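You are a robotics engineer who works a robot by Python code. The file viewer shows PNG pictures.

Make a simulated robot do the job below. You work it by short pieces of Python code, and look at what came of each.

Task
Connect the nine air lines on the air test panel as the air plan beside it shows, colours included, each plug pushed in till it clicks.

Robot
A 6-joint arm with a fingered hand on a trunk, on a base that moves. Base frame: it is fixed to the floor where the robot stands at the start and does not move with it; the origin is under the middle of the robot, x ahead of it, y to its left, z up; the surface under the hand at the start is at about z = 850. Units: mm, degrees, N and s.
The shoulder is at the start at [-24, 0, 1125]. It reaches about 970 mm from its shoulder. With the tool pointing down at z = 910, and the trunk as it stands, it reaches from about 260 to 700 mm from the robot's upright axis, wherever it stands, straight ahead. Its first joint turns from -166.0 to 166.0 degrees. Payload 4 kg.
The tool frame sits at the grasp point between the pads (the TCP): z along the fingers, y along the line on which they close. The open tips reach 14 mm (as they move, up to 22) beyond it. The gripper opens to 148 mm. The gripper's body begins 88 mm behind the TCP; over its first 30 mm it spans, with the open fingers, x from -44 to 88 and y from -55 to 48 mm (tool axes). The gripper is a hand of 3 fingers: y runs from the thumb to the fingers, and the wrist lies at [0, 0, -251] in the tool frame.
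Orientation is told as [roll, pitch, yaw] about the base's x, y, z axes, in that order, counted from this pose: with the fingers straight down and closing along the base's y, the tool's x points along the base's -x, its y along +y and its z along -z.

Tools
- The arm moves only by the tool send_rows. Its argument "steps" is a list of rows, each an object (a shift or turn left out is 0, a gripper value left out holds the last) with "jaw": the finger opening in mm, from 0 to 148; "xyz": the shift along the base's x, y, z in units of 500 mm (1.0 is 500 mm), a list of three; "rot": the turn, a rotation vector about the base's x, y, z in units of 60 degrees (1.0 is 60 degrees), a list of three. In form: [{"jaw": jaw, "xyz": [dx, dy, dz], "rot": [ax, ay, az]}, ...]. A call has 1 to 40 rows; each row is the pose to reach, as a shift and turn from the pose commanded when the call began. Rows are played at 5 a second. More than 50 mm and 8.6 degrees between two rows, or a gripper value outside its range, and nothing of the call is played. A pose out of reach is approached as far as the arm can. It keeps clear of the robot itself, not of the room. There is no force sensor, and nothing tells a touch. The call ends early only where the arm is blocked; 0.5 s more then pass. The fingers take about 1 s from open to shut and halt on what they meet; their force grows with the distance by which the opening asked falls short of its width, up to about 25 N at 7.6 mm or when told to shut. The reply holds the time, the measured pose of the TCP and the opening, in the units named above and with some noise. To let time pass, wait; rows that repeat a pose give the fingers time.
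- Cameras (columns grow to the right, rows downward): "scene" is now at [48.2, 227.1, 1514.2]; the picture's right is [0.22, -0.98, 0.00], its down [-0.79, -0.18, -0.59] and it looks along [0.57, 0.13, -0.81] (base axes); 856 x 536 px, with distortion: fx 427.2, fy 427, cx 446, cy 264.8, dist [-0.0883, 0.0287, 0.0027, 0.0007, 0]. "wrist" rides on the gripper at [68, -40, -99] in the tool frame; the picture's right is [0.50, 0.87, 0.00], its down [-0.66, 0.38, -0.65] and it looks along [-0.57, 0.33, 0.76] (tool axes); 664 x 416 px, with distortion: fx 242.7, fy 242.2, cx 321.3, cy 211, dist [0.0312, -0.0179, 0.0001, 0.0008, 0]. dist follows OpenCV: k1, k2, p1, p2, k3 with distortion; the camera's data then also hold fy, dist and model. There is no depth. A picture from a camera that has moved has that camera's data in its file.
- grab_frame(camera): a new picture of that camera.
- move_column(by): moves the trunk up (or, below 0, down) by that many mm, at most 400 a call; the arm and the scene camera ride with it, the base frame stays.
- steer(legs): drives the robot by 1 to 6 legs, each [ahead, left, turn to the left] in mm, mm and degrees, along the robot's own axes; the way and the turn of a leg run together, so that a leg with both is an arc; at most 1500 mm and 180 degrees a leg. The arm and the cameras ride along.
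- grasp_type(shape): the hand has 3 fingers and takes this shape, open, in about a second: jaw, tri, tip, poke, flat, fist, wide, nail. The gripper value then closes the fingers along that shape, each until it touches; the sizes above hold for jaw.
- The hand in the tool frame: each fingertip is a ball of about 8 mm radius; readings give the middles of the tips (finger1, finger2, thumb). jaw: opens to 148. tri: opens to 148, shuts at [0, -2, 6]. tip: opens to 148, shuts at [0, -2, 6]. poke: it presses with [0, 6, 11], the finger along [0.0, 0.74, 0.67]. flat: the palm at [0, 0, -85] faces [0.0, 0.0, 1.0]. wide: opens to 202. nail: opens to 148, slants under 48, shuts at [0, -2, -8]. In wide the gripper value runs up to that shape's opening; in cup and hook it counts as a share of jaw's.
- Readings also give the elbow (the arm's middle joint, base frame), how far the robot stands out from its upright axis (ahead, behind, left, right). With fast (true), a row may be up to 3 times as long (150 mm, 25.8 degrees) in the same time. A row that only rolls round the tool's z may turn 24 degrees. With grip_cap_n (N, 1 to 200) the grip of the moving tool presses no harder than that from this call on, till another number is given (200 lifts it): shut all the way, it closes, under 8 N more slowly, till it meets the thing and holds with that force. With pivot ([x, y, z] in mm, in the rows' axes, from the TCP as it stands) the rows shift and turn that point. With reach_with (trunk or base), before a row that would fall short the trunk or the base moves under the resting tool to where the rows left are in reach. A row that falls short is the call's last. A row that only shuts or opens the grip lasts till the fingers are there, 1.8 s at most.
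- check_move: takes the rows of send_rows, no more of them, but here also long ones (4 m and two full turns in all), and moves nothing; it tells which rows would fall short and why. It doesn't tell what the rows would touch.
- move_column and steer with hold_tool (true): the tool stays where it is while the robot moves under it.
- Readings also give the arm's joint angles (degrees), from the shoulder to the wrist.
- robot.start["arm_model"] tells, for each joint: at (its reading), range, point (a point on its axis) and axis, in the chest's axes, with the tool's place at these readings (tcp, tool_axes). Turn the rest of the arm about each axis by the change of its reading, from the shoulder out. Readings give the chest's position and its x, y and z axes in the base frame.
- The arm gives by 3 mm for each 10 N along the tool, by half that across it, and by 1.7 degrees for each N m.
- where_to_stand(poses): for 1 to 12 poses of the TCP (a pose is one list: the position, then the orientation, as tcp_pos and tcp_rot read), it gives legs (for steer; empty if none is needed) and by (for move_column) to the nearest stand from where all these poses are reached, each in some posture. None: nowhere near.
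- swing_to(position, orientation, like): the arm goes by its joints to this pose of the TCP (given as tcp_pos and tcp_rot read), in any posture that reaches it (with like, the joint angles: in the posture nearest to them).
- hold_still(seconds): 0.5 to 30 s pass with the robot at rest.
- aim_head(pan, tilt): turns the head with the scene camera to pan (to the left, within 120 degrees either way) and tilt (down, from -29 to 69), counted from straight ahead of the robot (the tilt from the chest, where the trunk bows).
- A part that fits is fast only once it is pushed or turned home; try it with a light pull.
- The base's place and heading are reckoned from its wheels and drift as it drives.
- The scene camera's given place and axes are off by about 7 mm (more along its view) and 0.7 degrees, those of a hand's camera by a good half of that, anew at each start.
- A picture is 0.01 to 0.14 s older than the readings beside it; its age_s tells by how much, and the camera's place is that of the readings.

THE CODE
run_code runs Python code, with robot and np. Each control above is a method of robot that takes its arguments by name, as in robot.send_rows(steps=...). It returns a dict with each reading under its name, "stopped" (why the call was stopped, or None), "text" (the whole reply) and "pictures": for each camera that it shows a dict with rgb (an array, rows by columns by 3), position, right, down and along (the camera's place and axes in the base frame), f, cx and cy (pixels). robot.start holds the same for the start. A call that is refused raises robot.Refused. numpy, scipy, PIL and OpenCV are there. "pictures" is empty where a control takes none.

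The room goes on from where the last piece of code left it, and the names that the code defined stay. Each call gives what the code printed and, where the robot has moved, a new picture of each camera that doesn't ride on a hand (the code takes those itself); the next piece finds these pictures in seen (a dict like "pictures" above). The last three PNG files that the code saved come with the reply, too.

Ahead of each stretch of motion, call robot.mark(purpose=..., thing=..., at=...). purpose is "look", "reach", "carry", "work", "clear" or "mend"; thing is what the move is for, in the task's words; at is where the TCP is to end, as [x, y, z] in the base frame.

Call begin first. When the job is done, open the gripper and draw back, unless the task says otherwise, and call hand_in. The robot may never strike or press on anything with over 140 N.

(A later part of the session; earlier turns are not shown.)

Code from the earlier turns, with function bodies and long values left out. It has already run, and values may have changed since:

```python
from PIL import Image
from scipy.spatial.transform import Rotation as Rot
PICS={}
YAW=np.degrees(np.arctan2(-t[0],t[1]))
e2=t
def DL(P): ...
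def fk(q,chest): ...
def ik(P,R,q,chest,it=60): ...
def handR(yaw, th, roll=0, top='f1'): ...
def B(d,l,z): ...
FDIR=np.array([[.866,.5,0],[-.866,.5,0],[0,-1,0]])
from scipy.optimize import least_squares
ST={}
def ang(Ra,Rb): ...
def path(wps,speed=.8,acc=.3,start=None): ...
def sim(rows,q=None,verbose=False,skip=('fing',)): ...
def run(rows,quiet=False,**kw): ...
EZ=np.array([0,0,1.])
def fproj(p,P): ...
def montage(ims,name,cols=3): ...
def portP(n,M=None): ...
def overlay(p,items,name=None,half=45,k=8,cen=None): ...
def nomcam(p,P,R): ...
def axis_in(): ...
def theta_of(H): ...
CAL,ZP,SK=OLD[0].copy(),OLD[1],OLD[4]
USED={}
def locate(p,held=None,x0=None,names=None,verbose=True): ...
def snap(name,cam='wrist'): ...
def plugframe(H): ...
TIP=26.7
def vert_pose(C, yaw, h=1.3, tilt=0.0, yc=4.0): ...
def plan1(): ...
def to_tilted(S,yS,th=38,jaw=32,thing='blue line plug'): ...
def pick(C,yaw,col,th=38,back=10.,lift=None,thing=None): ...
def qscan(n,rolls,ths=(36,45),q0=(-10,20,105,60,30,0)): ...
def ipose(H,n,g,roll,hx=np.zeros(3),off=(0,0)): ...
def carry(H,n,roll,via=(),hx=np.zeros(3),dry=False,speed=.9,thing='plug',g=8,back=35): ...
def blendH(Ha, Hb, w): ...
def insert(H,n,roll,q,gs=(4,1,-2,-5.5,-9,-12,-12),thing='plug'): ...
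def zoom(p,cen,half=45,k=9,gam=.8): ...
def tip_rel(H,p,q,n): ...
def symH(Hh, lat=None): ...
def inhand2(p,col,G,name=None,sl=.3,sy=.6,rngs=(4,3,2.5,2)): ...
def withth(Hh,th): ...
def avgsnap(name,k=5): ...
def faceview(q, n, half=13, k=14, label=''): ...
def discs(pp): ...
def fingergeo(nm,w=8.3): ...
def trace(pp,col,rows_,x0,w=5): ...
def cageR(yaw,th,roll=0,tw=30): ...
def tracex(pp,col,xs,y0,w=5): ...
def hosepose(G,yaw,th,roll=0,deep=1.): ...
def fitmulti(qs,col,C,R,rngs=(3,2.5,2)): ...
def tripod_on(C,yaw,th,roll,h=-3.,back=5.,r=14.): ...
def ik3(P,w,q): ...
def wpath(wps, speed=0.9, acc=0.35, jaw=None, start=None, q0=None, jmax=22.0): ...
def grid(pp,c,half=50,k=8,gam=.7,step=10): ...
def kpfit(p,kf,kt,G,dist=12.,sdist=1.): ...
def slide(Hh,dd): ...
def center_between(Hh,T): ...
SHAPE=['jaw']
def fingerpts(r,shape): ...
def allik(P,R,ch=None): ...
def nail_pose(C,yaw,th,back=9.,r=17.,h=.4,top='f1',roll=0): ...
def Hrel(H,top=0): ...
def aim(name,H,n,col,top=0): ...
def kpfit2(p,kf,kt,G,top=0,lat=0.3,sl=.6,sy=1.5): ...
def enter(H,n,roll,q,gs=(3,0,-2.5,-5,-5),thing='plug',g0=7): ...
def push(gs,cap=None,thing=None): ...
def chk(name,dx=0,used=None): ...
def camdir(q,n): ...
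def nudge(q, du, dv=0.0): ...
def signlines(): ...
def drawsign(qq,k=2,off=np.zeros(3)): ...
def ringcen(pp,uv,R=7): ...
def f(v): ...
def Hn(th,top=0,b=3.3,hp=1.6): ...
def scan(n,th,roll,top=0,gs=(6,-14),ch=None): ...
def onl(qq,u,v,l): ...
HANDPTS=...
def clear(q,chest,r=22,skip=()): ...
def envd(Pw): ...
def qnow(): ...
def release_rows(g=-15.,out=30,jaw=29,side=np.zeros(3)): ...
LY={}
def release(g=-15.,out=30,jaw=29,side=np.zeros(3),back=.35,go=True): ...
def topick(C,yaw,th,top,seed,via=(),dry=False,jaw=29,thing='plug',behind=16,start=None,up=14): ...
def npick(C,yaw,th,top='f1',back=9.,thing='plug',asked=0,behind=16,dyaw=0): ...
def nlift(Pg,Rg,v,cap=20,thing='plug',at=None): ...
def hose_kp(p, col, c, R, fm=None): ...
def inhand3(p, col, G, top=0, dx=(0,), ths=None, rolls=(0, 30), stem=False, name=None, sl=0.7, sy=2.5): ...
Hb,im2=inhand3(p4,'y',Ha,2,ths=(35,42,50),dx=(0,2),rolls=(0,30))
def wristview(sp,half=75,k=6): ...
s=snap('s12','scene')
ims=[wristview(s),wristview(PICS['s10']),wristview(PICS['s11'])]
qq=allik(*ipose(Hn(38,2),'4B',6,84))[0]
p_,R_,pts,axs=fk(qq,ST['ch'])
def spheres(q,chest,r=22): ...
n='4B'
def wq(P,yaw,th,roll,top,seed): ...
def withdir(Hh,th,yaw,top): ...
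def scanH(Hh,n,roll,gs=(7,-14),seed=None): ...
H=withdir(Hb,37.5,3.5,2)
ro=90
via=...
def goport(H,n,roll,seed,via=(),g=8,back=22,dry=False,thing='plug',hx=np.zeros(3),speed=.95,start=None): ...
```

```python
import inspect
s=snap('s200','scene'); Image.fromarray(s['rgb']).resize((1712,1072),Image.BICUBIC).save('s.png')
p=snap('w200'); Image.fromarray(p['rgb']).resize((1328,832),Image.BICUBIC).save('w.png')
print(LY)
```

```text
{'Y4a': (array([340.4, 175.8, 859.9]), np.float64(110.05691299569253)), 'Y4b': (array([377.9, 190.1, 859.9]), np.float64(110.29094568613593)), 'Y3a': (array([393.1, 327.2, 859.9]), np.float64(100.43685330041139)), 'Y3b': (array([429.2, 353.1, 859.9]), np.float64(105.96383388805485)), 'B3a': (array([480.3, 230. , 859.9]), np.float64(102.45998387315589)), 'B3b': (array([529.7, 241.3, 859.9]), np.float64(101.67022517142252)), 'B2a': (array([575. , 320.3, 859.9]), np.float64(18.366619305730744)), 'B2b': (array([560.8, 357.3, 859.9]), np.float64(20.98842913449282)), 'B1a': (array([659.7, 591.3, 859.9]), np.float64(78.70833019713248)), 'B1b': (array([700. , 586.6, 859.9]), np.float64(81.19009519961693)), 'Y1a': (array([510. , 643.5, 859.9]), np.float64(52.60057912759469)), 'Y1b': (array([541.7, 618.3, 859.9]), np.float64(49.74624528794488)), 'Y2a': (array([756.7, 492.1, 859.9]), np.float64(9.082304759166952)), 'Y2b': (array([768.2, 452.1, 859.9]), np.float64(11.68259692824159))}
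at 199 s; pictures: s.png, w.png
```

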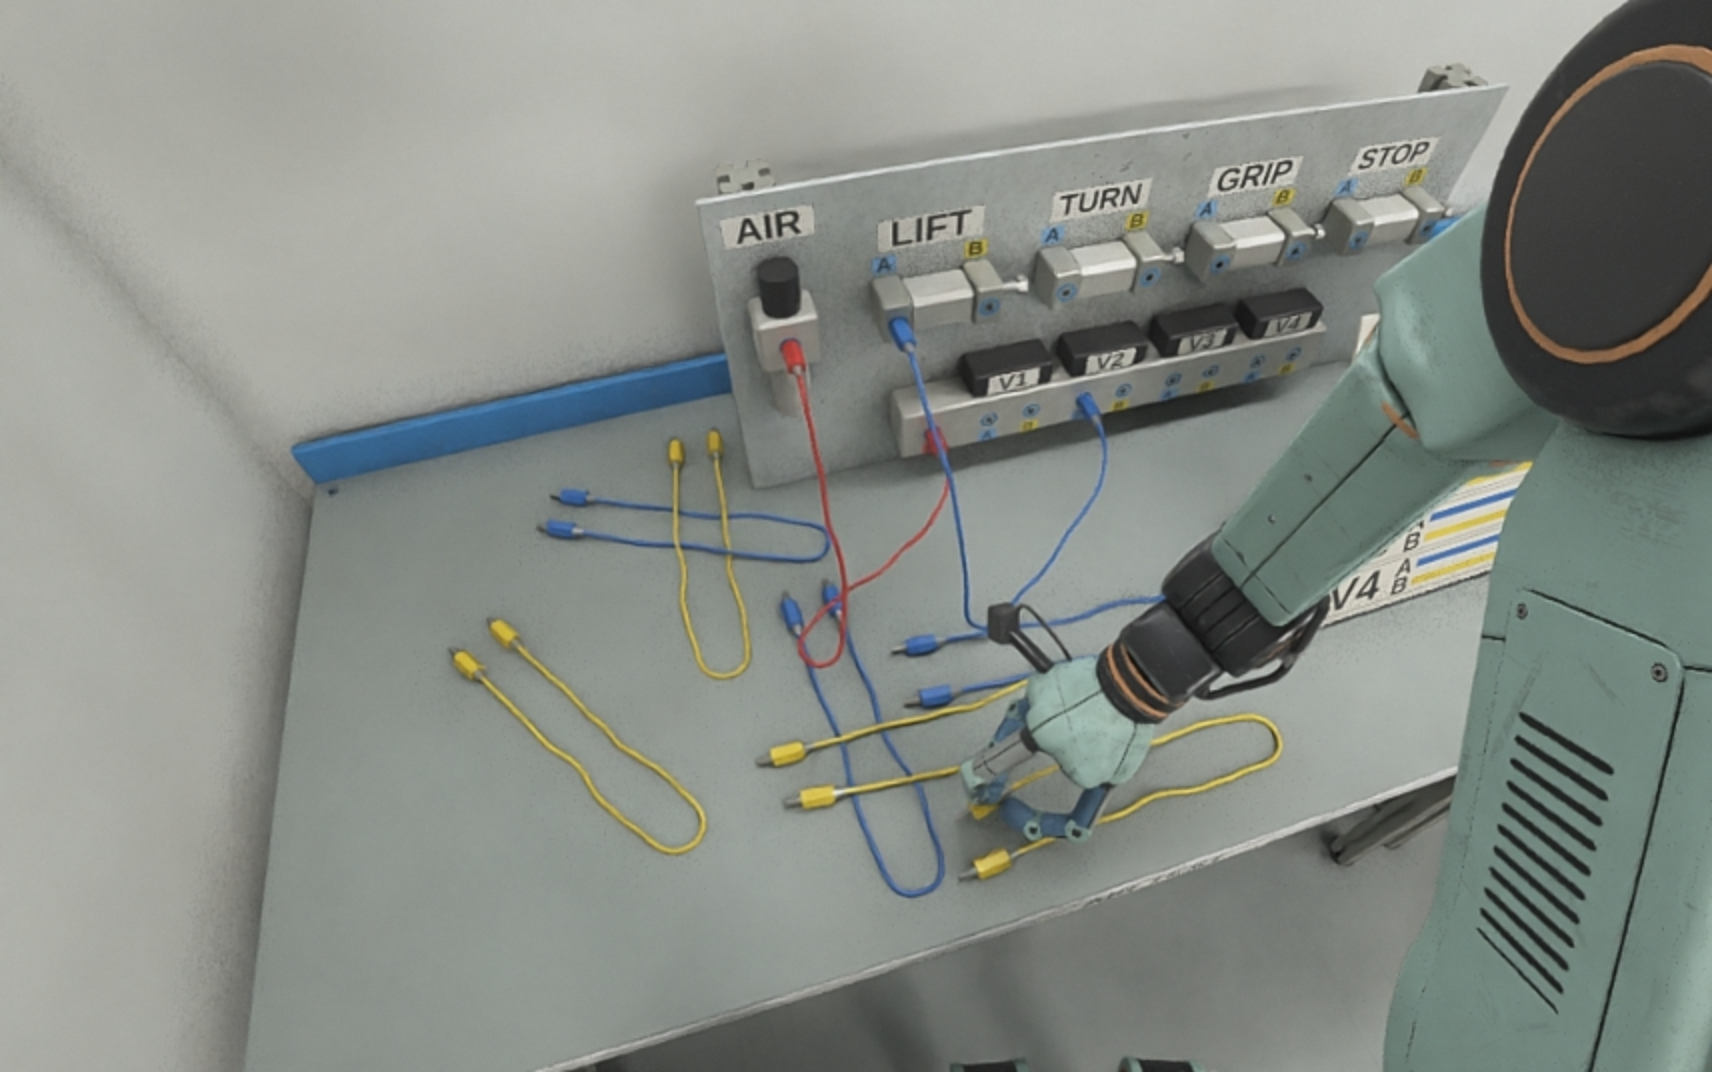

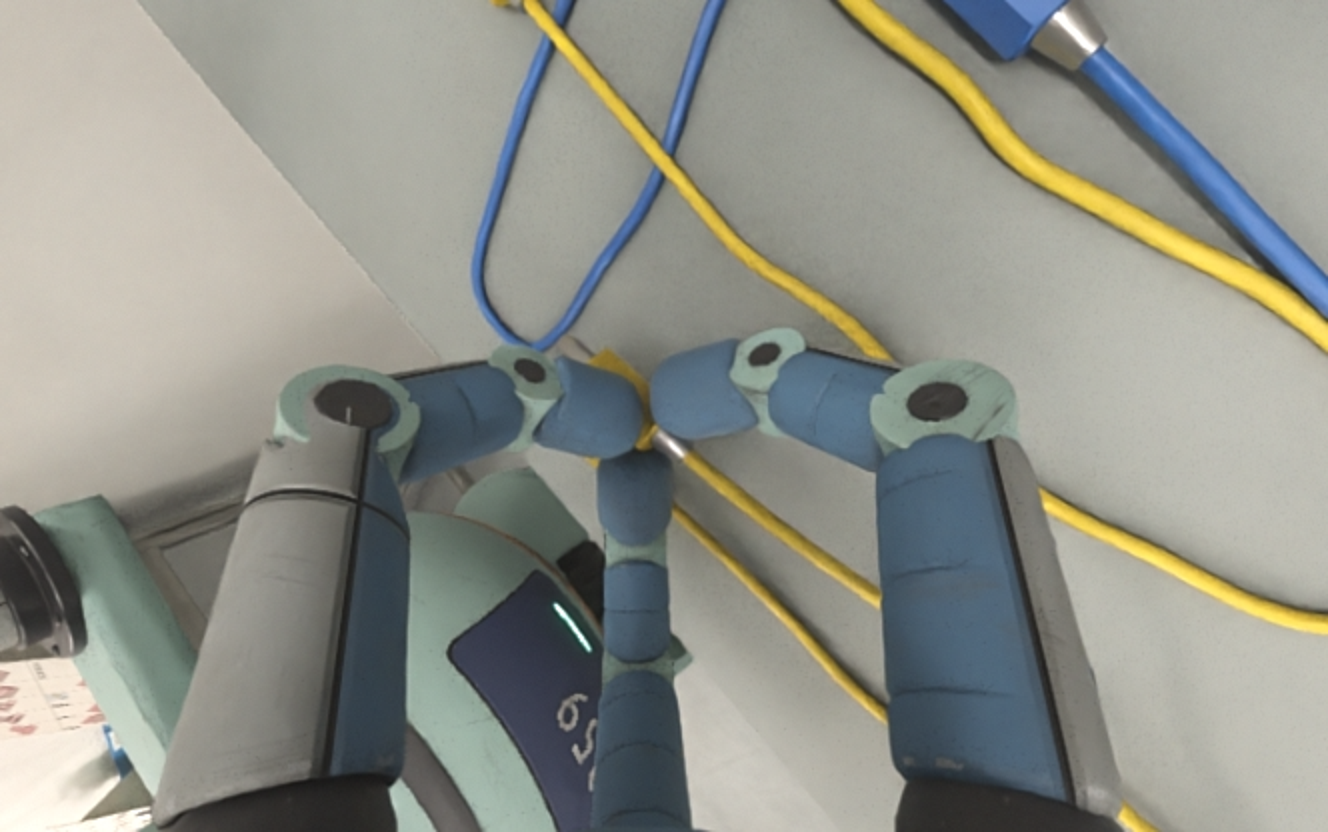

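```python
ro=86
rows=goport(H,n,ro,[9,55,96,28,-66,85],via=via,back=0,g=8,dry=2)
print(scanH(H,n,ro))
```

```text
0 [428.   69.  889.6] [ -0.1  23.1 136.5  55.7  39.4  19.3] 0.0 4 (32, 'table', 'fing1a')
1 [435.6  63.  903. ] [ -1.7  18.7 137.7  54.2  35.8  26.5] 0.0 7 (47, 'table', 'fing1b')
2 [446.2  53.6 918.9] [ -3.4  13.7 139.   52.2  31.1  36.1] 0.0 10 (63, 'table', 'fing1b')
3 [456.9  43.2 932.4] [ -4.8   9.8 140.   50.3  26.5  45.4] 0.0 9 (77, 'table', 'fing1b')
4 [467.9  32.2 943.2] [ -6.    7.  140.7  48.4  22.   54.6] 0.0 9 (88, 'table', 'fing1b')
5 [478.1  21.2 951.7] [ -6.8   5.1 141.1  46.5  17.9  63.8] 0.0 9 (96, 'table', 'fing1b')
6 [487.   10.6 959. ] [ -7.3   3.8 141.4  44.6  14.4  73.1] 0.0 9 (102, 'table', 'fing1b')
7 [495.3  -0.1 965.5] [ -7.5   2.8 141.6  42.7  11.3  82.4] 0.0 9 (108, 'table', 'fing1b')
8 [503.7 -11.2 971.5] [ -7.6   2.2 141.6  40.8   8.2  91.4] 0.0 9 (113, 'table', 'fing1b')
9 [512.7 -23.3 977.1] [ -7.5   1.9 141.6  39.1   4.9 100.1] 0.0 9 (118, 'table', 'fing1b')
10 [522.9 -37.2 982.2] [ -7.3   2.  141.4  38.3   1.3 107.7] 0.0 8 (122, 'table', 'fing2b')
11 [535.8 -54.3 986.8] [ -6.9   2.8 141.   35.9  -3.2 116.5] 0.0 9 (124, 'table', 'fing2b')
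12 [555.6 -79.6 989.9] [ -6.3   5.  139.9  34.4 -10.1 122.4] 0.0 7 (121, 'sign', 'cam')
13 [ 584.4 -110.8  989.7] [ -6.1   9.6 137.2  36.5 -18.9 118.9] 0.0 9 (93, 'sign', 'fing4a')
14 [ 611.4 -137.1  989. ] [ -6.5  14.3 133.5  40.8 -26.4 111.4] 0.0 8 (72, 'sign', 'fing4a')
15 [ 635.4 -161.4  988. ] [ -7.   19.  129.4  45.  -33.1 103.7] 0.0 8 (59, 'sign', 'fing4a')
16 [ 656.6 -185.7  986.8] [ -7.2  23.8 125.   48.5 -39.7  96.7] 0.0 7 (55, 'sign', 'fing4a')
17 [ 673.9 -212.6  985.2] [ -6.9  28.8 120.6  50.3 -46.5  91.5] 0.0 7 (54, 'sign', 'fing5a')
18 [ 685.5 -240.1  979.3] [ -5.8  34.2 116.8  49.  -53.9  88.8] 0.0 7 (51, 'manif', 'fing2t')
19 [ 694.6 -265.7  968.2] [ -4.1  40.1 113.2  46.  -61.1  86.7] 0.0 7 (36, 'manif', 'fing2t')
20 [ 703.1 -297.1  953.2] [ -1.3  46.8 108.5  41.2 -68.   84.9] 0.0 7 (22, 'manif', 'fing2t')
21 [ 709.4 -340.7  940. ] [  3.3  51.9 103.1  35.7 -69.9  84.8] 0.0 6 (15, 'manif', 'fing4t')
22 [ 712.3 -373.9  933.4] [  6.7  54.7  99.1  31.8 -69.6  86.7] 0.0 4 (12, 'manif', 'fing4t')
23 [ 712.8 -390.7  931.1] [  8.5  55.9  97.2  29.8 -69.2  88.3] 0.0 2 (12, 'manif', 'fing4t')
rows 24 end q [  8.5  55.9  97.2  29.8 -69.2  88.3] max dq 10 max err 0.0 clear (12, 'manif', 'fing4t', 22)
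[[(13, 'strut', 'hand-110'), (14, 'sign', 'cable')], [(20, 'table', 'fing4b'), (22, 'sign', 'fore')]]
at 199 s; pictures: none, as the robot has not moved
```

```python
goport(H,n,ro,[9,55,96,28,-66,85],via=via,back=0,g=8,thing='yellow line plug to V4 B')
print(ST['tips'].ravel())
p=snap('w201'); Image.fromarray(p['rgb']).resize((1328,832),Image.BICUBIC).save('w.png')
H2,im=inhand3(p,'y',Hb,2,ths=(36,42,48),name='a.png')
q=locate(p,held=H2); print(tip_rel(H2,p,q,n))
```

```text
rows 24 end q [  8.5  55.9  97.2  29.8 -69.2  88.3] max dq 10 max err 0.0 clear (12, 'manif', 'fing4t', 22)
t 204.1 tcp [ 712.7 -391.4  932.6] err [-0.1 -0.7  1.5] rot err 0.24 open 8.3 q [  8.4  55.7  97.4  29.8 -69.4  88.3]
[ 13.3   5.8  -6.9 -14.    6.6  -7.1   0.  -11.3  -7.8]
fit c [ 1.  -0.2  7.7] yaw -1.1 th 74.4 tip [ 8.1 -0.7 33.4] tips [-15.6 -13.6  -1.6 -16.5  13.6  -4.3 -12.1   0.9  14.1] score [39, 38, 13, 5]
hand off [-1.1 -3.7  2.7  0.  -0.  -0. ] sd [0.4 0.3 0.4] {'4A': 17, '4B': 31} score 45
(array([-12.9, -23.8,   6.8]), array([-37.8,  -0.1, -72.4]))
at 204 s; pictures: scene, w.png, a.png
```

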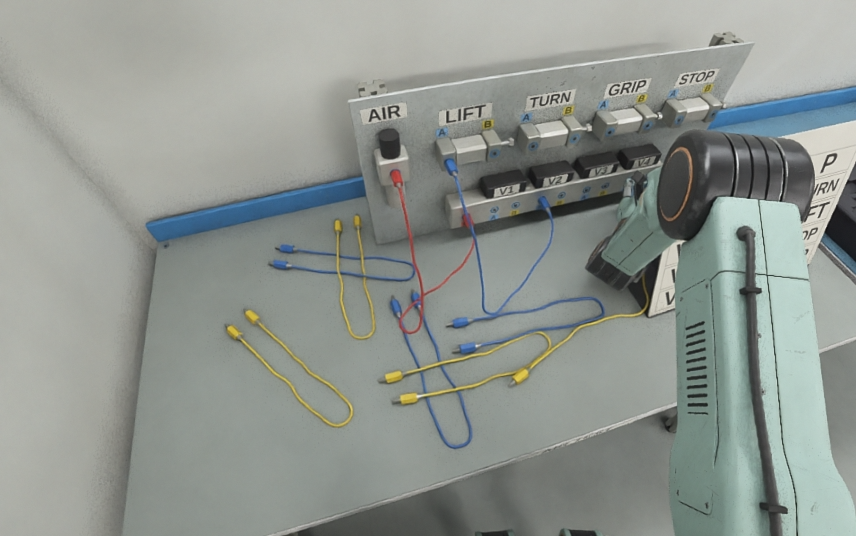

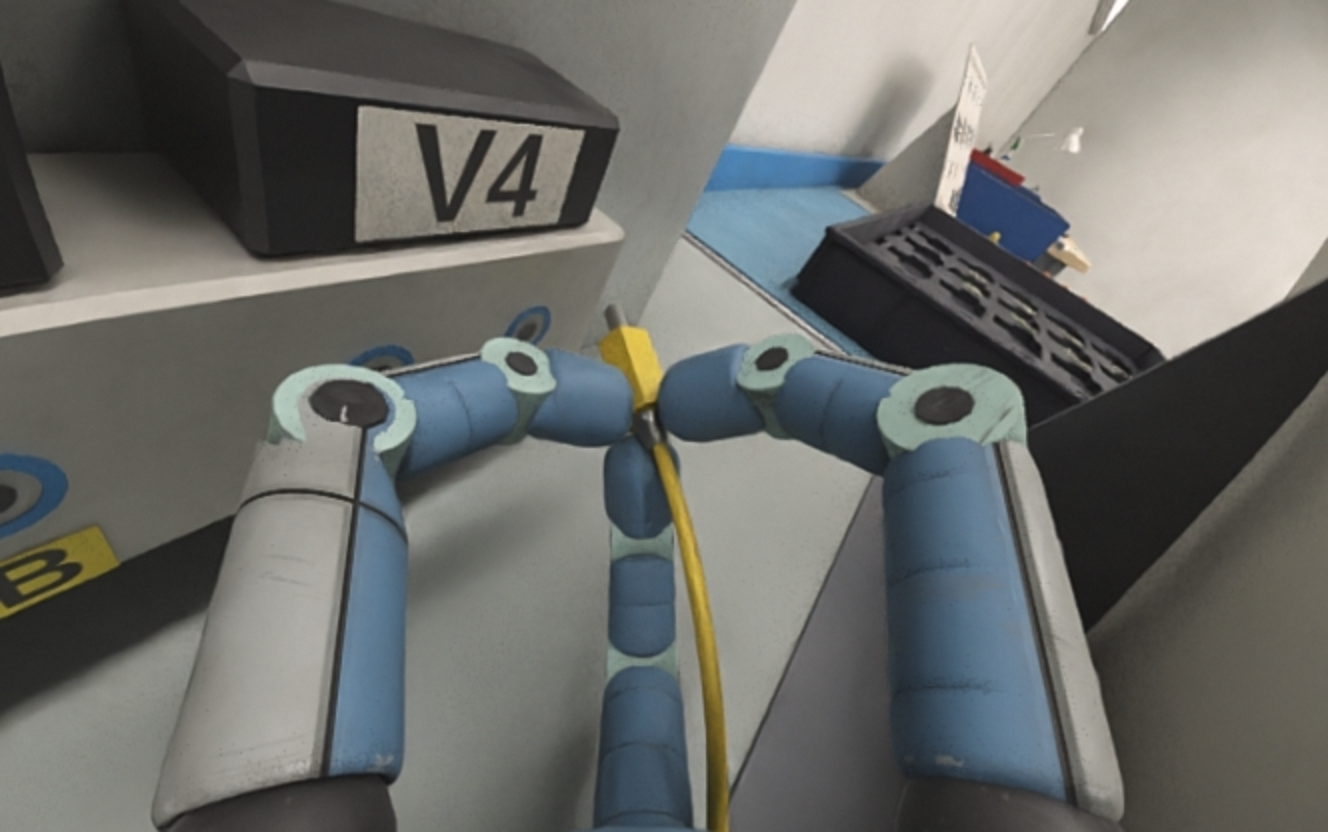

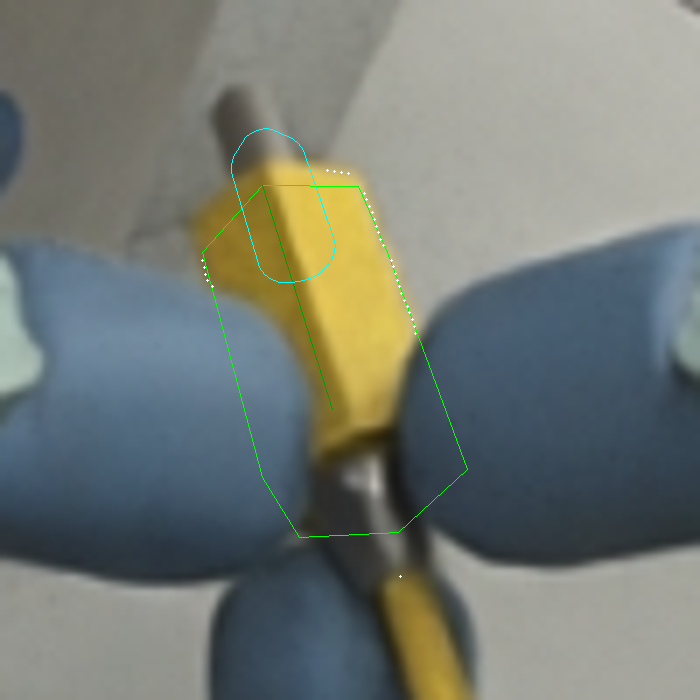

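```python
print(SK,TIP)
G=H2
H3,im3=inhand3(p,'y',G,2,ths=(62,70,80),dx=(0,3),stem=True)
grid(p,(322,190),half=50,k=8).save('g.png')
Hk=kpfit2(p,np.array([329.0,222.0]),np.array([305.0,155.5]),H3,top=2,lat=0,sl=.8,sy=3); print(Hrel(Hk,2))
qq=nomcam(p,np.zeros(3),np.eye(3))
imk=overlay(qq,[(Hk[0],Hk[1])],None,half=50,k=7,cen=np.array([322,190]))
montage([im3,imk],'a.png',2)
s=snap('s201','scene'); zoom(s,(620,260),half=110,k=5)[0].save('s.png')
```

```text
-22.322526458111618 26.7
fit c [ 2.3 -0.9  7.8] yaw -4.7 th 69.8 tip [11.4 -3.1 32.8] tips [-15.5 -13.9   0.5 -18.2  12.5  -6.  -11.6   3.   13.5] score [70, 70, 70, 70]
res [ 0.  -0.1 -0.1  0.2 -0.2 -1.4]
c [ 2.4 -0.8  7.8] yaw -4.3 th 68.9 tip [12.  -2.8 32.6]
at 206 s; pictures: g.png, a.png, s.png
```

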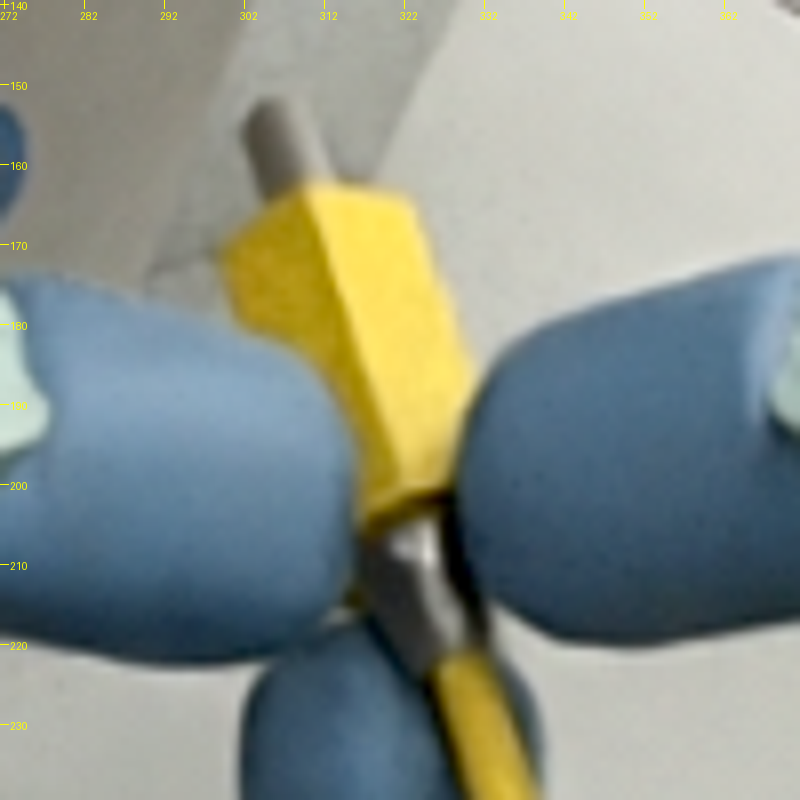

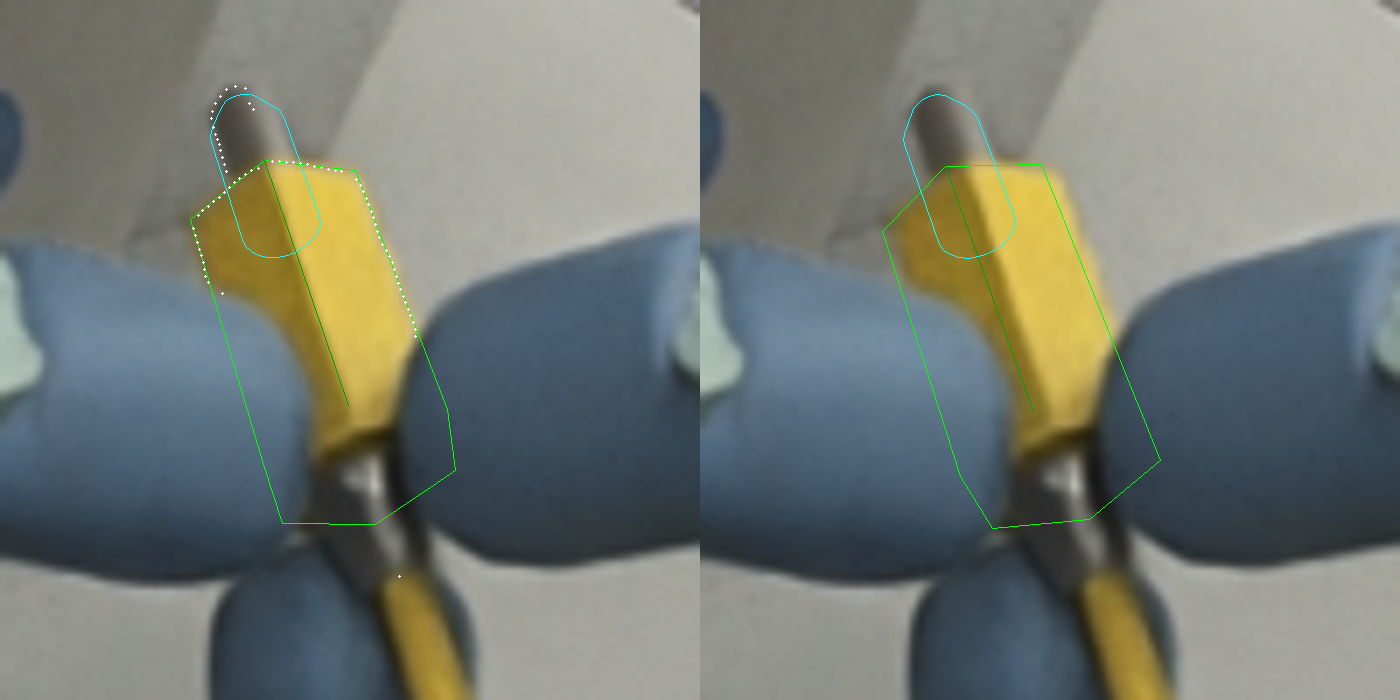

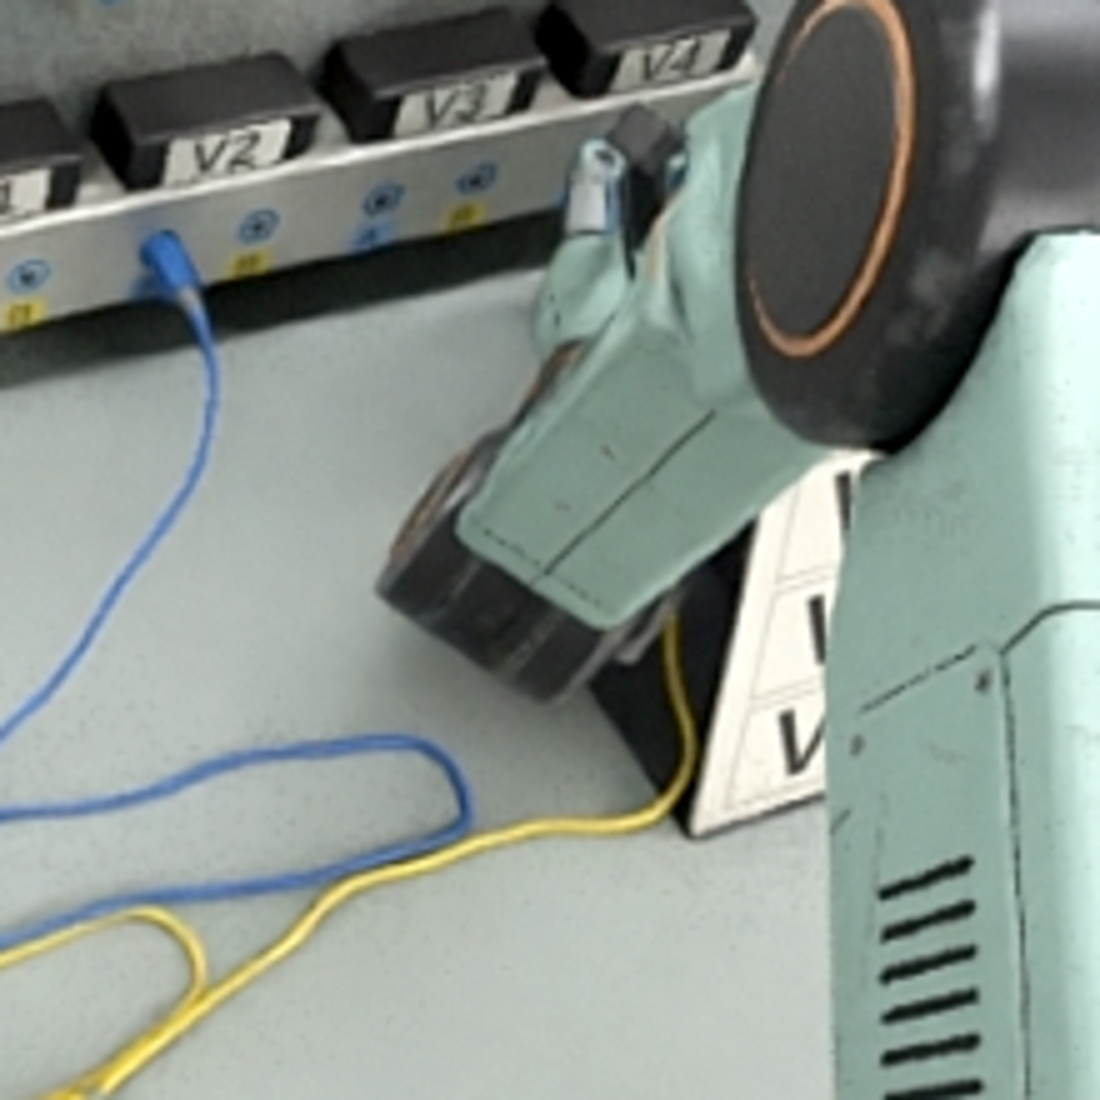

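```python
T=p['tips']; mid=(T[0]+T[1])/2; print(mid)
def pivotH(Hh,th,top,piv,slide=0.):
    F=plugframe(Hh); Rr=Rot.from_rotvec(F[:,1]*np.radians(th-theta_of(Hh))).as_matrix()
    c=piv+Rr@(Hh[0]-piv); r_=Rr@F; return c-r_[:,0]*slide,r_
print(Hrel(pivotH(H3,45,2,mid),2))
def clr(P_,R_,seed=None):
    q_,e=ik(P_,R_,ST['q'] if seed is None else seed,ST['ch']); return clear(q_,ST['ch'],r=14.5)[:4]
for th in (37,41,45,49):
  for r in (84,):
    Hh=withdir(H3,th,-4.5,2); print(th,r,'hook',clr(*ipose(Hh,n,3,r)),'\n     in',clr(*ipose(Hh,n,-4,r)))
    Hf=pivotH(H3,th,2,mid); print('     aligned',clr(*ipose(Hf,n,-7,r)))
q=locate(p,held=H3); print(tip_rel(H3,p,q,n))
```

```text
[-0.3  6.2 -7. ]
c [ 7.5 -2.1  3. ] yaw -9.4 th 45.8 tip [25.8 -6.5 21.9]
37 84 hook [(5, 'manif', 'fing4t'), (21, 'table', 'fing4b'), (25, 'strut', 'hand-110'), (33, 'sign', 'cable')] 
     in [(-2, 'manif', 'fing4t'), (21, 'table', 'fing4b'), (29, 'strut', 'hand-110'), (37, 'sign', 'cable')]
     aligned [(1, 'manif', 'fing2t'), (16, 'sign', 'fore'), (17, 'strut', 'hand-120'), (25, 'table', 'fing4b')]
41 84 hook [(9, 'manif', 'fing2t'), (15, 'sign', 'cable'), (15, 'strut', 'hand-110'), (21, 'table', 'fing4b')] 
     in [(2, 'manif', 'fing2t'), (18, 'sign', 'cable'), (20, 'strut', 'hand-110'), (21, 'table', 'fing4b')]
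     aligned [(3, 'sign', 'wrist'), (4, 'manif', 'fing2t'), (12, 'strut', 'hand-120'), (24, 'table', 'fing4b')]
45 84 hook [(-2, 'sign', 'cable'), (6, 'strut', 'hand-110'), (13, 'manif', 'fing2t'), (21, 'table', 'fing4b')] 
     in [(0, 'sign', 'cable'), (6, 'manif', 'fing2t'), (11, 'strut', 'hand-110'), (21, 'table', 'fing4b')]
     aligned [(-10, 'sign', 'wrist'), (6, 'manif', 'fing2t'), (7, 'strut', 'hand-120'), (24, 'table', 'fing4b')]
49 84 hook [(-11, 'sign', 'wrist'), (2, 'strut', 'hand-110'), (16, 'manif', 'fing2t'), (20, 'table', 'fing4b')] 
     in [(-11, 'sign', 'cable'), (6, 'strut', 'hand-120'), (9, 'manif', 'fing2t'), (20, 'table', 'fing4b')]
     aligned [(-20, 'sign', 'fore'), (3, 'strut', 'hand-120'), (9, 'manif', 'fing2t'), (24, 'table', 'fing4b')]
hand off [-1.1 -3.7  2.7  0.  -0.  -0. ] sd [0.4 0.3 0.4] {'4A': 17, '4B': 31} score 45
(array([-10.8, -21.6,   9.6]), array([-33.7,   4. , -63. ]))
at 206 s; pictures: none, as the robot has not moved
```

```python
def pivotH(Hh,th,top,piv,slide=0.):
    L=np.cross(FDIR[top],[0,0,1.]); a=Hh[1][:,0]; th0=np.degrees(np.arctan2(a[2],a@FDIR[top]))
    Rr=Rot.from_rotvec(L*np.radians(th-th0)).as_matrix(); c=piv+Rr@(Hh[0]-piv); r_=Rr@Hh[1]; return c-r_[:,0]*slide,r_
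print(Hrel(pivotH(H3,40,2,mid),2))
ro=85; Hh=withdir(H3,39.5,-3,2); hx=B(*q['x'][:3])
P1,R1=ipose(Hh,n,3.5,ro,hx); print(DL(P1),DL(ST['cP']),ang(R1,ST['cR']))
rows=path([((ST['cP']+P1)/2-axis_in()*3,None,8),(P1,R1,8)],speed=.35,acc=.2); sim([(a_,b_,13) for a_,b_,_ in rows],skip=('fing0',))
robot.mark(purpose='mend',thing='yellow line plug into V4 B',at=[float(v) for v in P1]); run(rows+[rows[-1]]); print(ST['tips'].ravel())
p=snap('w202'); H4,im=inhand3(p,'y',H3,2,ths=(64,72),stem=True)
q=locate(p,held=H4,x0=q['x']); print(tip_rel(H4,p,q,n))
montage([im,faceview(q,n,k=27).resize((700,700))],'a.png',2); grid(p,(316,176),half=40,k=10).save('g.png')
```

```text
c [ 8.5 -0.9  1.6] yaw -4.7 th 40.0 tip [28.9 -3.1 18.7]
[ 719.2 -370.4  923.4] [ 712.8 -390.7  931.1] 7.971202956426004
rows 5 end q [  7.   56.1  98.3  29.  -69.7  81.4] max dq 2 max err 0.0 clear (7, 'manif', 'fing2t', 4)
t 207.1 tcp [ 718.5 -369.2  925.8] err [-0.7  1.3  2.4] rot err 0.4 open 7.8 q [  7.   55.9  98.7  28.8 -69.9  81.7]
[ 10.6   6.7  -7.9 -10.5   6.9  -8.1   0.4 -12.2  -7.6]
fit c [ 2.2 -0.1  8.5] yaw 0.4 th 74.2 tip [ 9.4  0.1 34.2] tips [-18.3 -10.3  -4.4 -18.3  10.8  -3.9 -12.8  -0.6  14. ] score [60, 58, 57, 57]
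hand off [-0.8 -3.1  2.2 -0.1 -0.6 -0.2] sd [0.1 0.1 0.2] {'3B': 40, '4A': 42, '4B': 42} score 106
(array([-4.1, -1.7, -3.4]), array([-35.5,  -3.8, -73.8]))
at 207 s; pictures: scene, a.png, g.png
```

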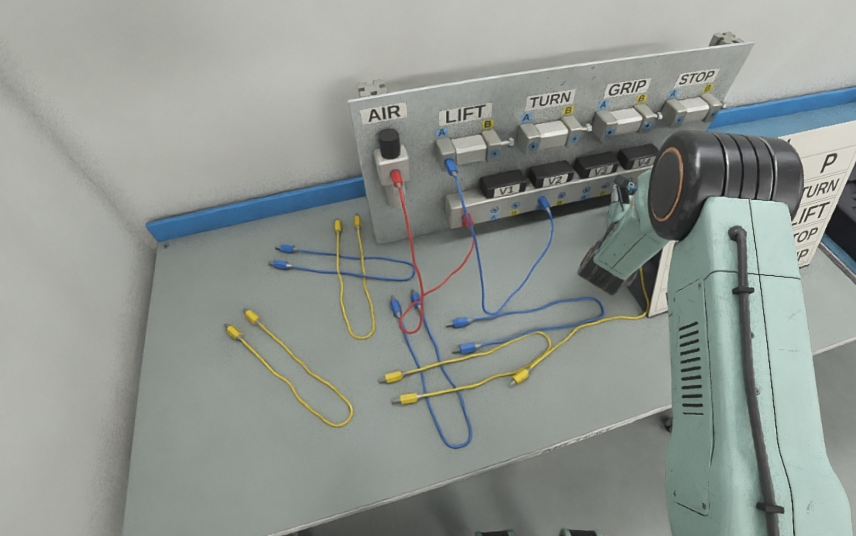

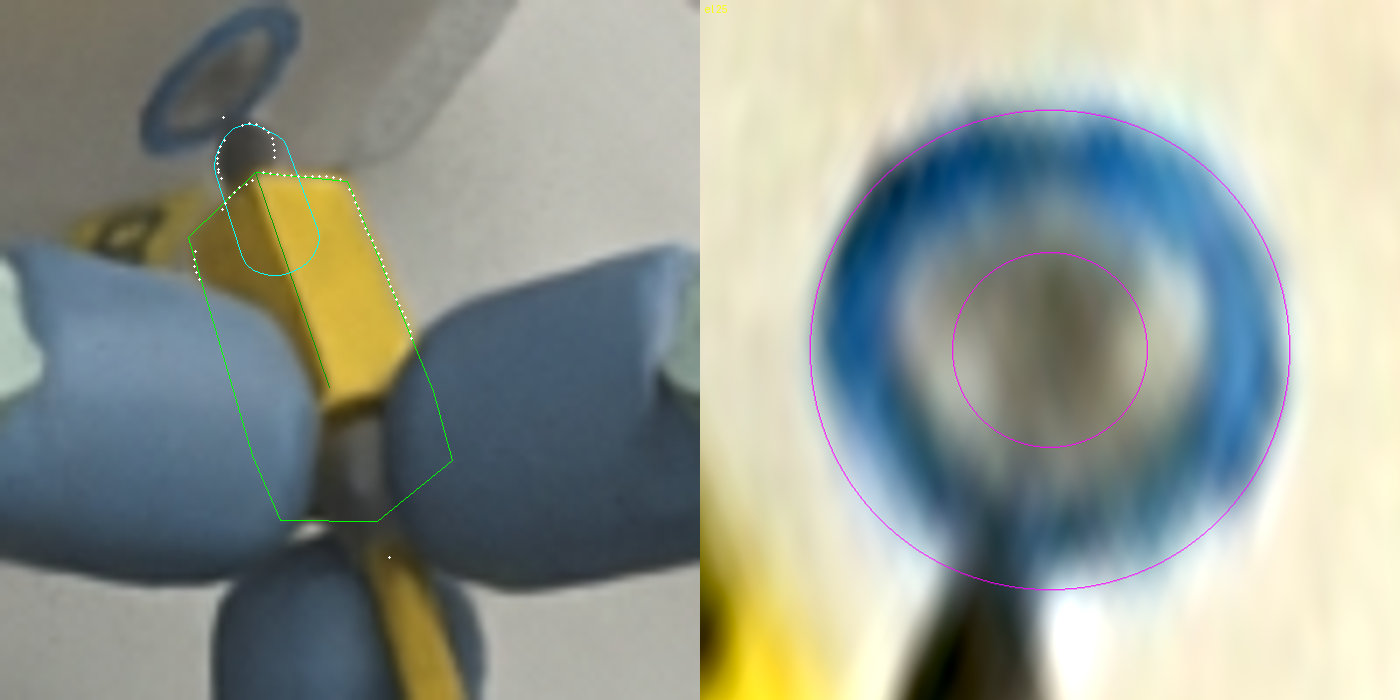

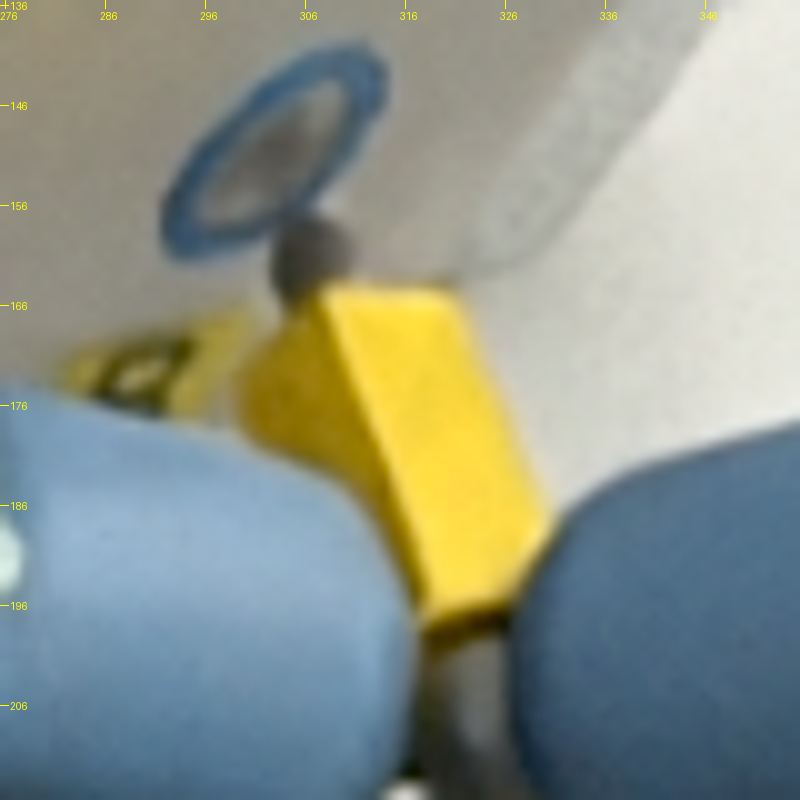

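```python
def ray(q,uv):
    f=lambda v: fproj(q,q['position']+q['along']*150+q['right']*v[0]+q['down']*v[1])[0]-uv
    v=least_squares(f,[0,0.]).x; d=q['along']*150+q['right']*v[0]+q['down']*v[1]; return d/np.linalg.norm(d)
def tipball(p,uv,cage,r):
    qq=nomcam(p,np.zeros(3),np.eye(3)); d=ray(qq,np.array(uv,float)); o=qq['position']-cage; b=o@d; t=-b+np.sqrt(b*b-(o@o-r*r)); return qq['position']+d*t
cage=H4[0]+H4[1][:,0]*-18.; tb=tipball(p,(306.6,161.0),cage,18+24.1); a_=(tb-cage)/np.linalg.norm(tb-cage)
H5=(cage+a_*18,plugframe((None,np.c_[a_,a_,a_]))); print(Hrel(H5,2),tip_rel(H5,p,q,n))
def rel(pt,p,q,n):
    t=q['W']+B(*q['x'][:3])+q['dR']@p['cR']@pt-portP(n); return np.array([t@axis_in(),t@e2,t[2]])
print('ball',rel(tb,p,q,n),'cage',rel(cage,p,q,n))
def mv(d,l,z): return axis_in()*d+e2*l+EZ*z
b0=rel(tb,p,q,n); P0h=ST['cP'].copy(); Rh=ST['cR'].copy()
tg=[(-4.5,0.3,0.2),(-2,0,0.3),(0,-.3,0.3),(1.6,-.6,0.2),(1.6,-.6,0.2)]
rows=[(P0h+mv(*(np.array(t)-b0)),Rh,8) for t in tg]; sim([(a_,b_,13) for a_,b_,_ in rows],skip=('fing0',))
robot.mark(purpose='mend',thing='yellow line plug into V4 B',at=[float(v) for v in rows[-1][0]]); run(rows); print(ST['tips'].ravel())
p=snap('w203'); H6,im=inhand3(p,'y',H4,2,ths=(68,76),sl=1.2,sy=6)
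USED[n]=2; q=locate(p,held=H6,x0=q['x']); USED.pop(n); print(tip_rel(H6,p,q,n))
montage([im,faceview(q,n,k=27).resize((700,700))],'a.png',2); grid(p,(316,176),half=40,k=10).save('g.png')
```

```text
c [ 2.6 -0.4  8.4] yaw -0.6 th 72.9 tip [10.5 -0.7 33.9] (array([-3.5, -0.8, -2.5]), array([-34.1,  -2.7, -87.4]))
ball [-5.6  0.6 -2.4] cage [-40.7  24.2  -0.4]
rows 5 end q [  6.8  56.2  96.9  29.4 -68.6  80.7] max dq 1 max err 0.0 clear (0, 'manif', 'fing2t', 3)
t 208.6 tcp [ 725.2 -369.8  928.6] err [-1.2  1.9  2.6] rot err 0.2 open 7.9 q [  6.8  55.9  97.5  29.2 -68.9  81. ]
[ 10.6   6.7  -7.9 -10.5   6.9  -8.1   0.4 -12.2  -7.6]
fit c [ 1.4 -0.1  7.8] yaw 1.7 th 75.9 tip [ 7.9  0.7 33.7] tips [-17.5  -9.4  -5.2 -17.1  11.6  -2.8 -12.3  -1.6  14.1] score [60, 59, 59, 53]
hand off [-1.6 -3.   2.6  0.2 -0.9 -0. ] sd [0.1 0.1 0.2] {'3B': 39, '4A': 20, '4B': 28} score 73
(array([ 0.9, -3.3, -0.8]), array([-36.9,  -4.8, -70.9]))
at 209 s; pictures: scene, a.png, g.png
```

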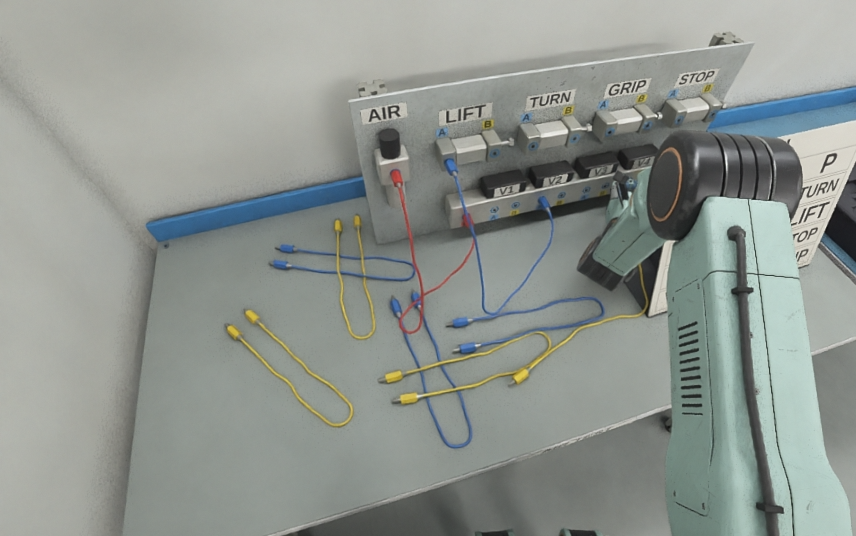

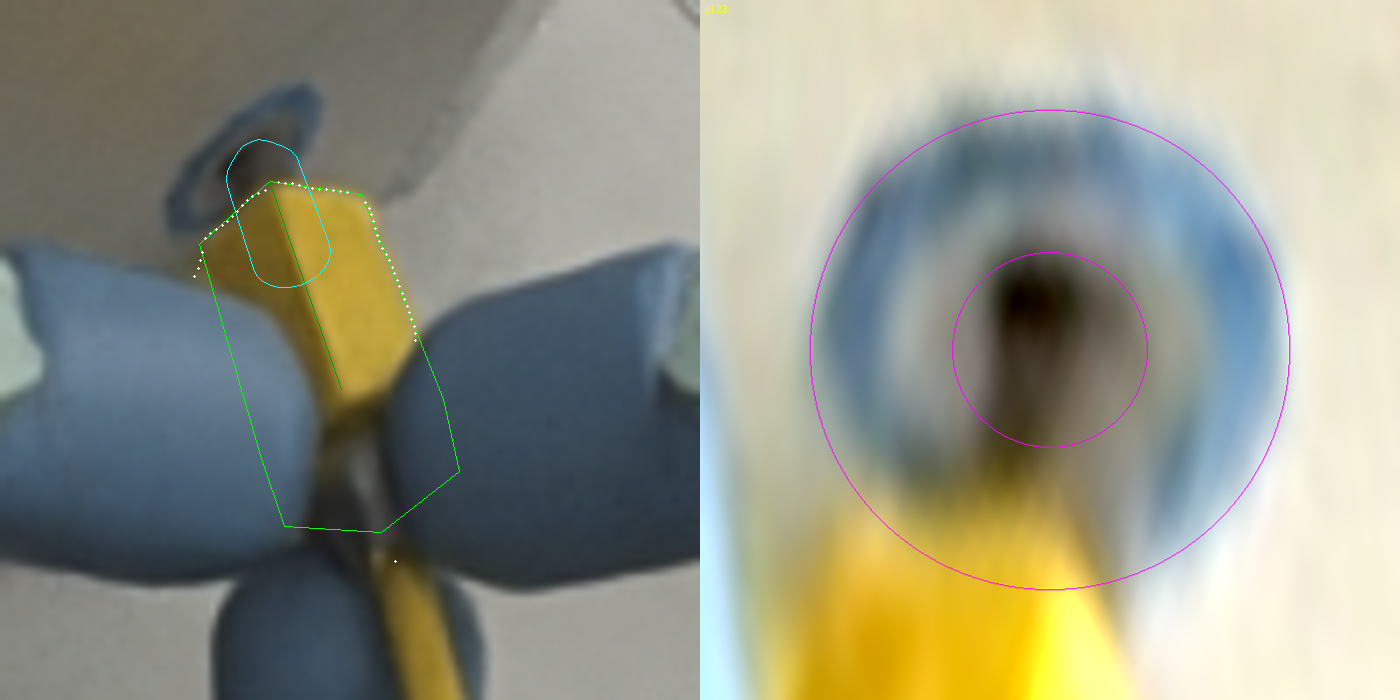

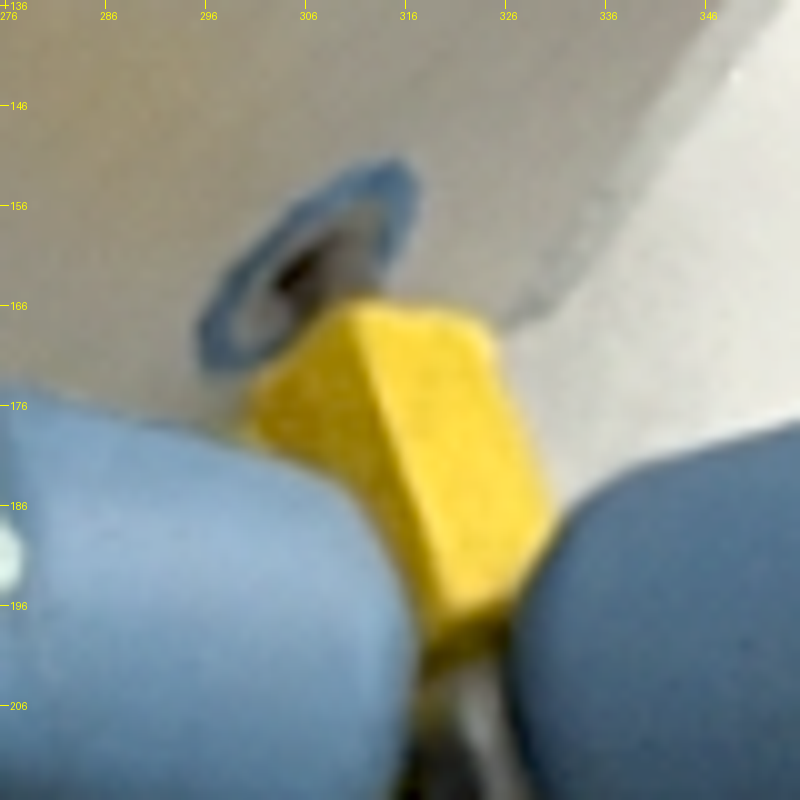

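```python
cage=H6[0]+H6[1][:,0]*-17.3; c0=rel(cage,p,q,n); print('cage',c0)
Pc0=ST['cP']+ST['cR']@cage; Rh=ST['cR'].copy()
def cpose(dv,rz):
    R_=Rot.from_rotvec([0,0,np.radians(rz)]).as_matrix()@Rh; return Pc0+mv(*dv)-R_@cage,R_
seq=[((.8,1.6,.3),.7),((1.6,1.4,.3),1.5),((1.6,-1.5,.2),2),((1.0,-5,0),2),((.6,-8,-.2),2),((.6,-8,-.2),2)]
rows=[cpose(*s_)+(8,) for s_ in seq]; sim([(a_,b_,13) for a_,b_,_ in rows],skip=('fing0',),verbose=True); print(clr(*rows[-1][:2]))
robot.mark(purpose='mend',thing='yellow line plug into V4 B',at=[float(v) for v in rows[-1][0]]); run(rows); print(ST['tips'].ravel())
p=snap('w204'); H7,im=inhand3(p,'y',H6,2,ths=(60,68,76),sl=1.2,sy=6)
USED[n]=2; q=locate(p,held=H7,x0=q['x']); USED.pop(n); print(tip_rel(H7,p,q,n))
montage([im,faceview(q,n,k=27).resize((700,700))],'a.png',2); grid(p,(316,176),half=40,k=10).save('g.png')
```

```text
cage [-34.4  23.1   2.9]
0 [ 727.3 -370.1  926.3] [  6.9  56.1  97.1  28.6 -68.6  81. ] 0.0 1 (-1, 'manif', 'fing2t')
1 [ 728.2 -370.2  926.3] [  7.2  56.   97.3  27.4 -68.5  81.4] 0.0 1 (-1, 'manif', 'fing2t')
2 [ 728.2 -373.   926.2] [  7.7  56.1  97.2  26.3 -68.3  81.8] 0.0 1 (-1, 'manif', 'fing2t')
3 [ 727.6 -376.5  926. ] [  8.1  56.2  97.   25.9 -68.1  81.9] 0.0 0 (0, 'manif', 'fing2t')
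4 [ 727.2 -379.5  925.8] [  8.4  56.3  96.7  25.6 -68.   82. ] 0.0 0 (0, 'manif', 'fing2t')
5 [ 727.2 -379.5  925.8] [  8.4  56.3  96.7  25.6 -68.   82. ] 0.0 0 (0, 'manif', 'fing2t')
rows 6 end q [  8.4  56.3  96.7  25.6 -68.   82. ] max dq 1 max err 0.0 clear (-1, 'manif', 'fing2t', 0)
[(0, 'manif', 'fing2t'), (15, 'sign', 'cable'), (18, 'strut', 'hand-110'), (19, 'table', 'fing4b')]
t 210.6 tcp [ 722.6 -377.2  929.5] err [-4.6  2.3  3.7] rot err 0.37 open 8.5 q [  8.2  55.8  97.8  26.  -68.6  82.2]
[ 10.1   7.3  -8.6 -12.    6.7  -7.3   0.4 -12.2  -7.6]
fit c [2.3 1.3 6.3] yaw 2.6 th 66.2 tip [13.1  2.5 30.7] tips [-18.  -10.2  -3.9 -15.6  11.7  -1.5  -8.8  -2.8  14.4] score [61, 61, 61, 52]
hand off [-4.6 -1.8  3.9  0.4 -1.1 -0.4] sd [0.1 0.1 0.2] {'3B': 36, '4A': 22, '4B': 28} score 74
(array([ 1.2, -3.4, -1.2]), array([-25.5,  -5.4, -68.7]))
at 211 s; pictures: scene, a.png, g.png
```

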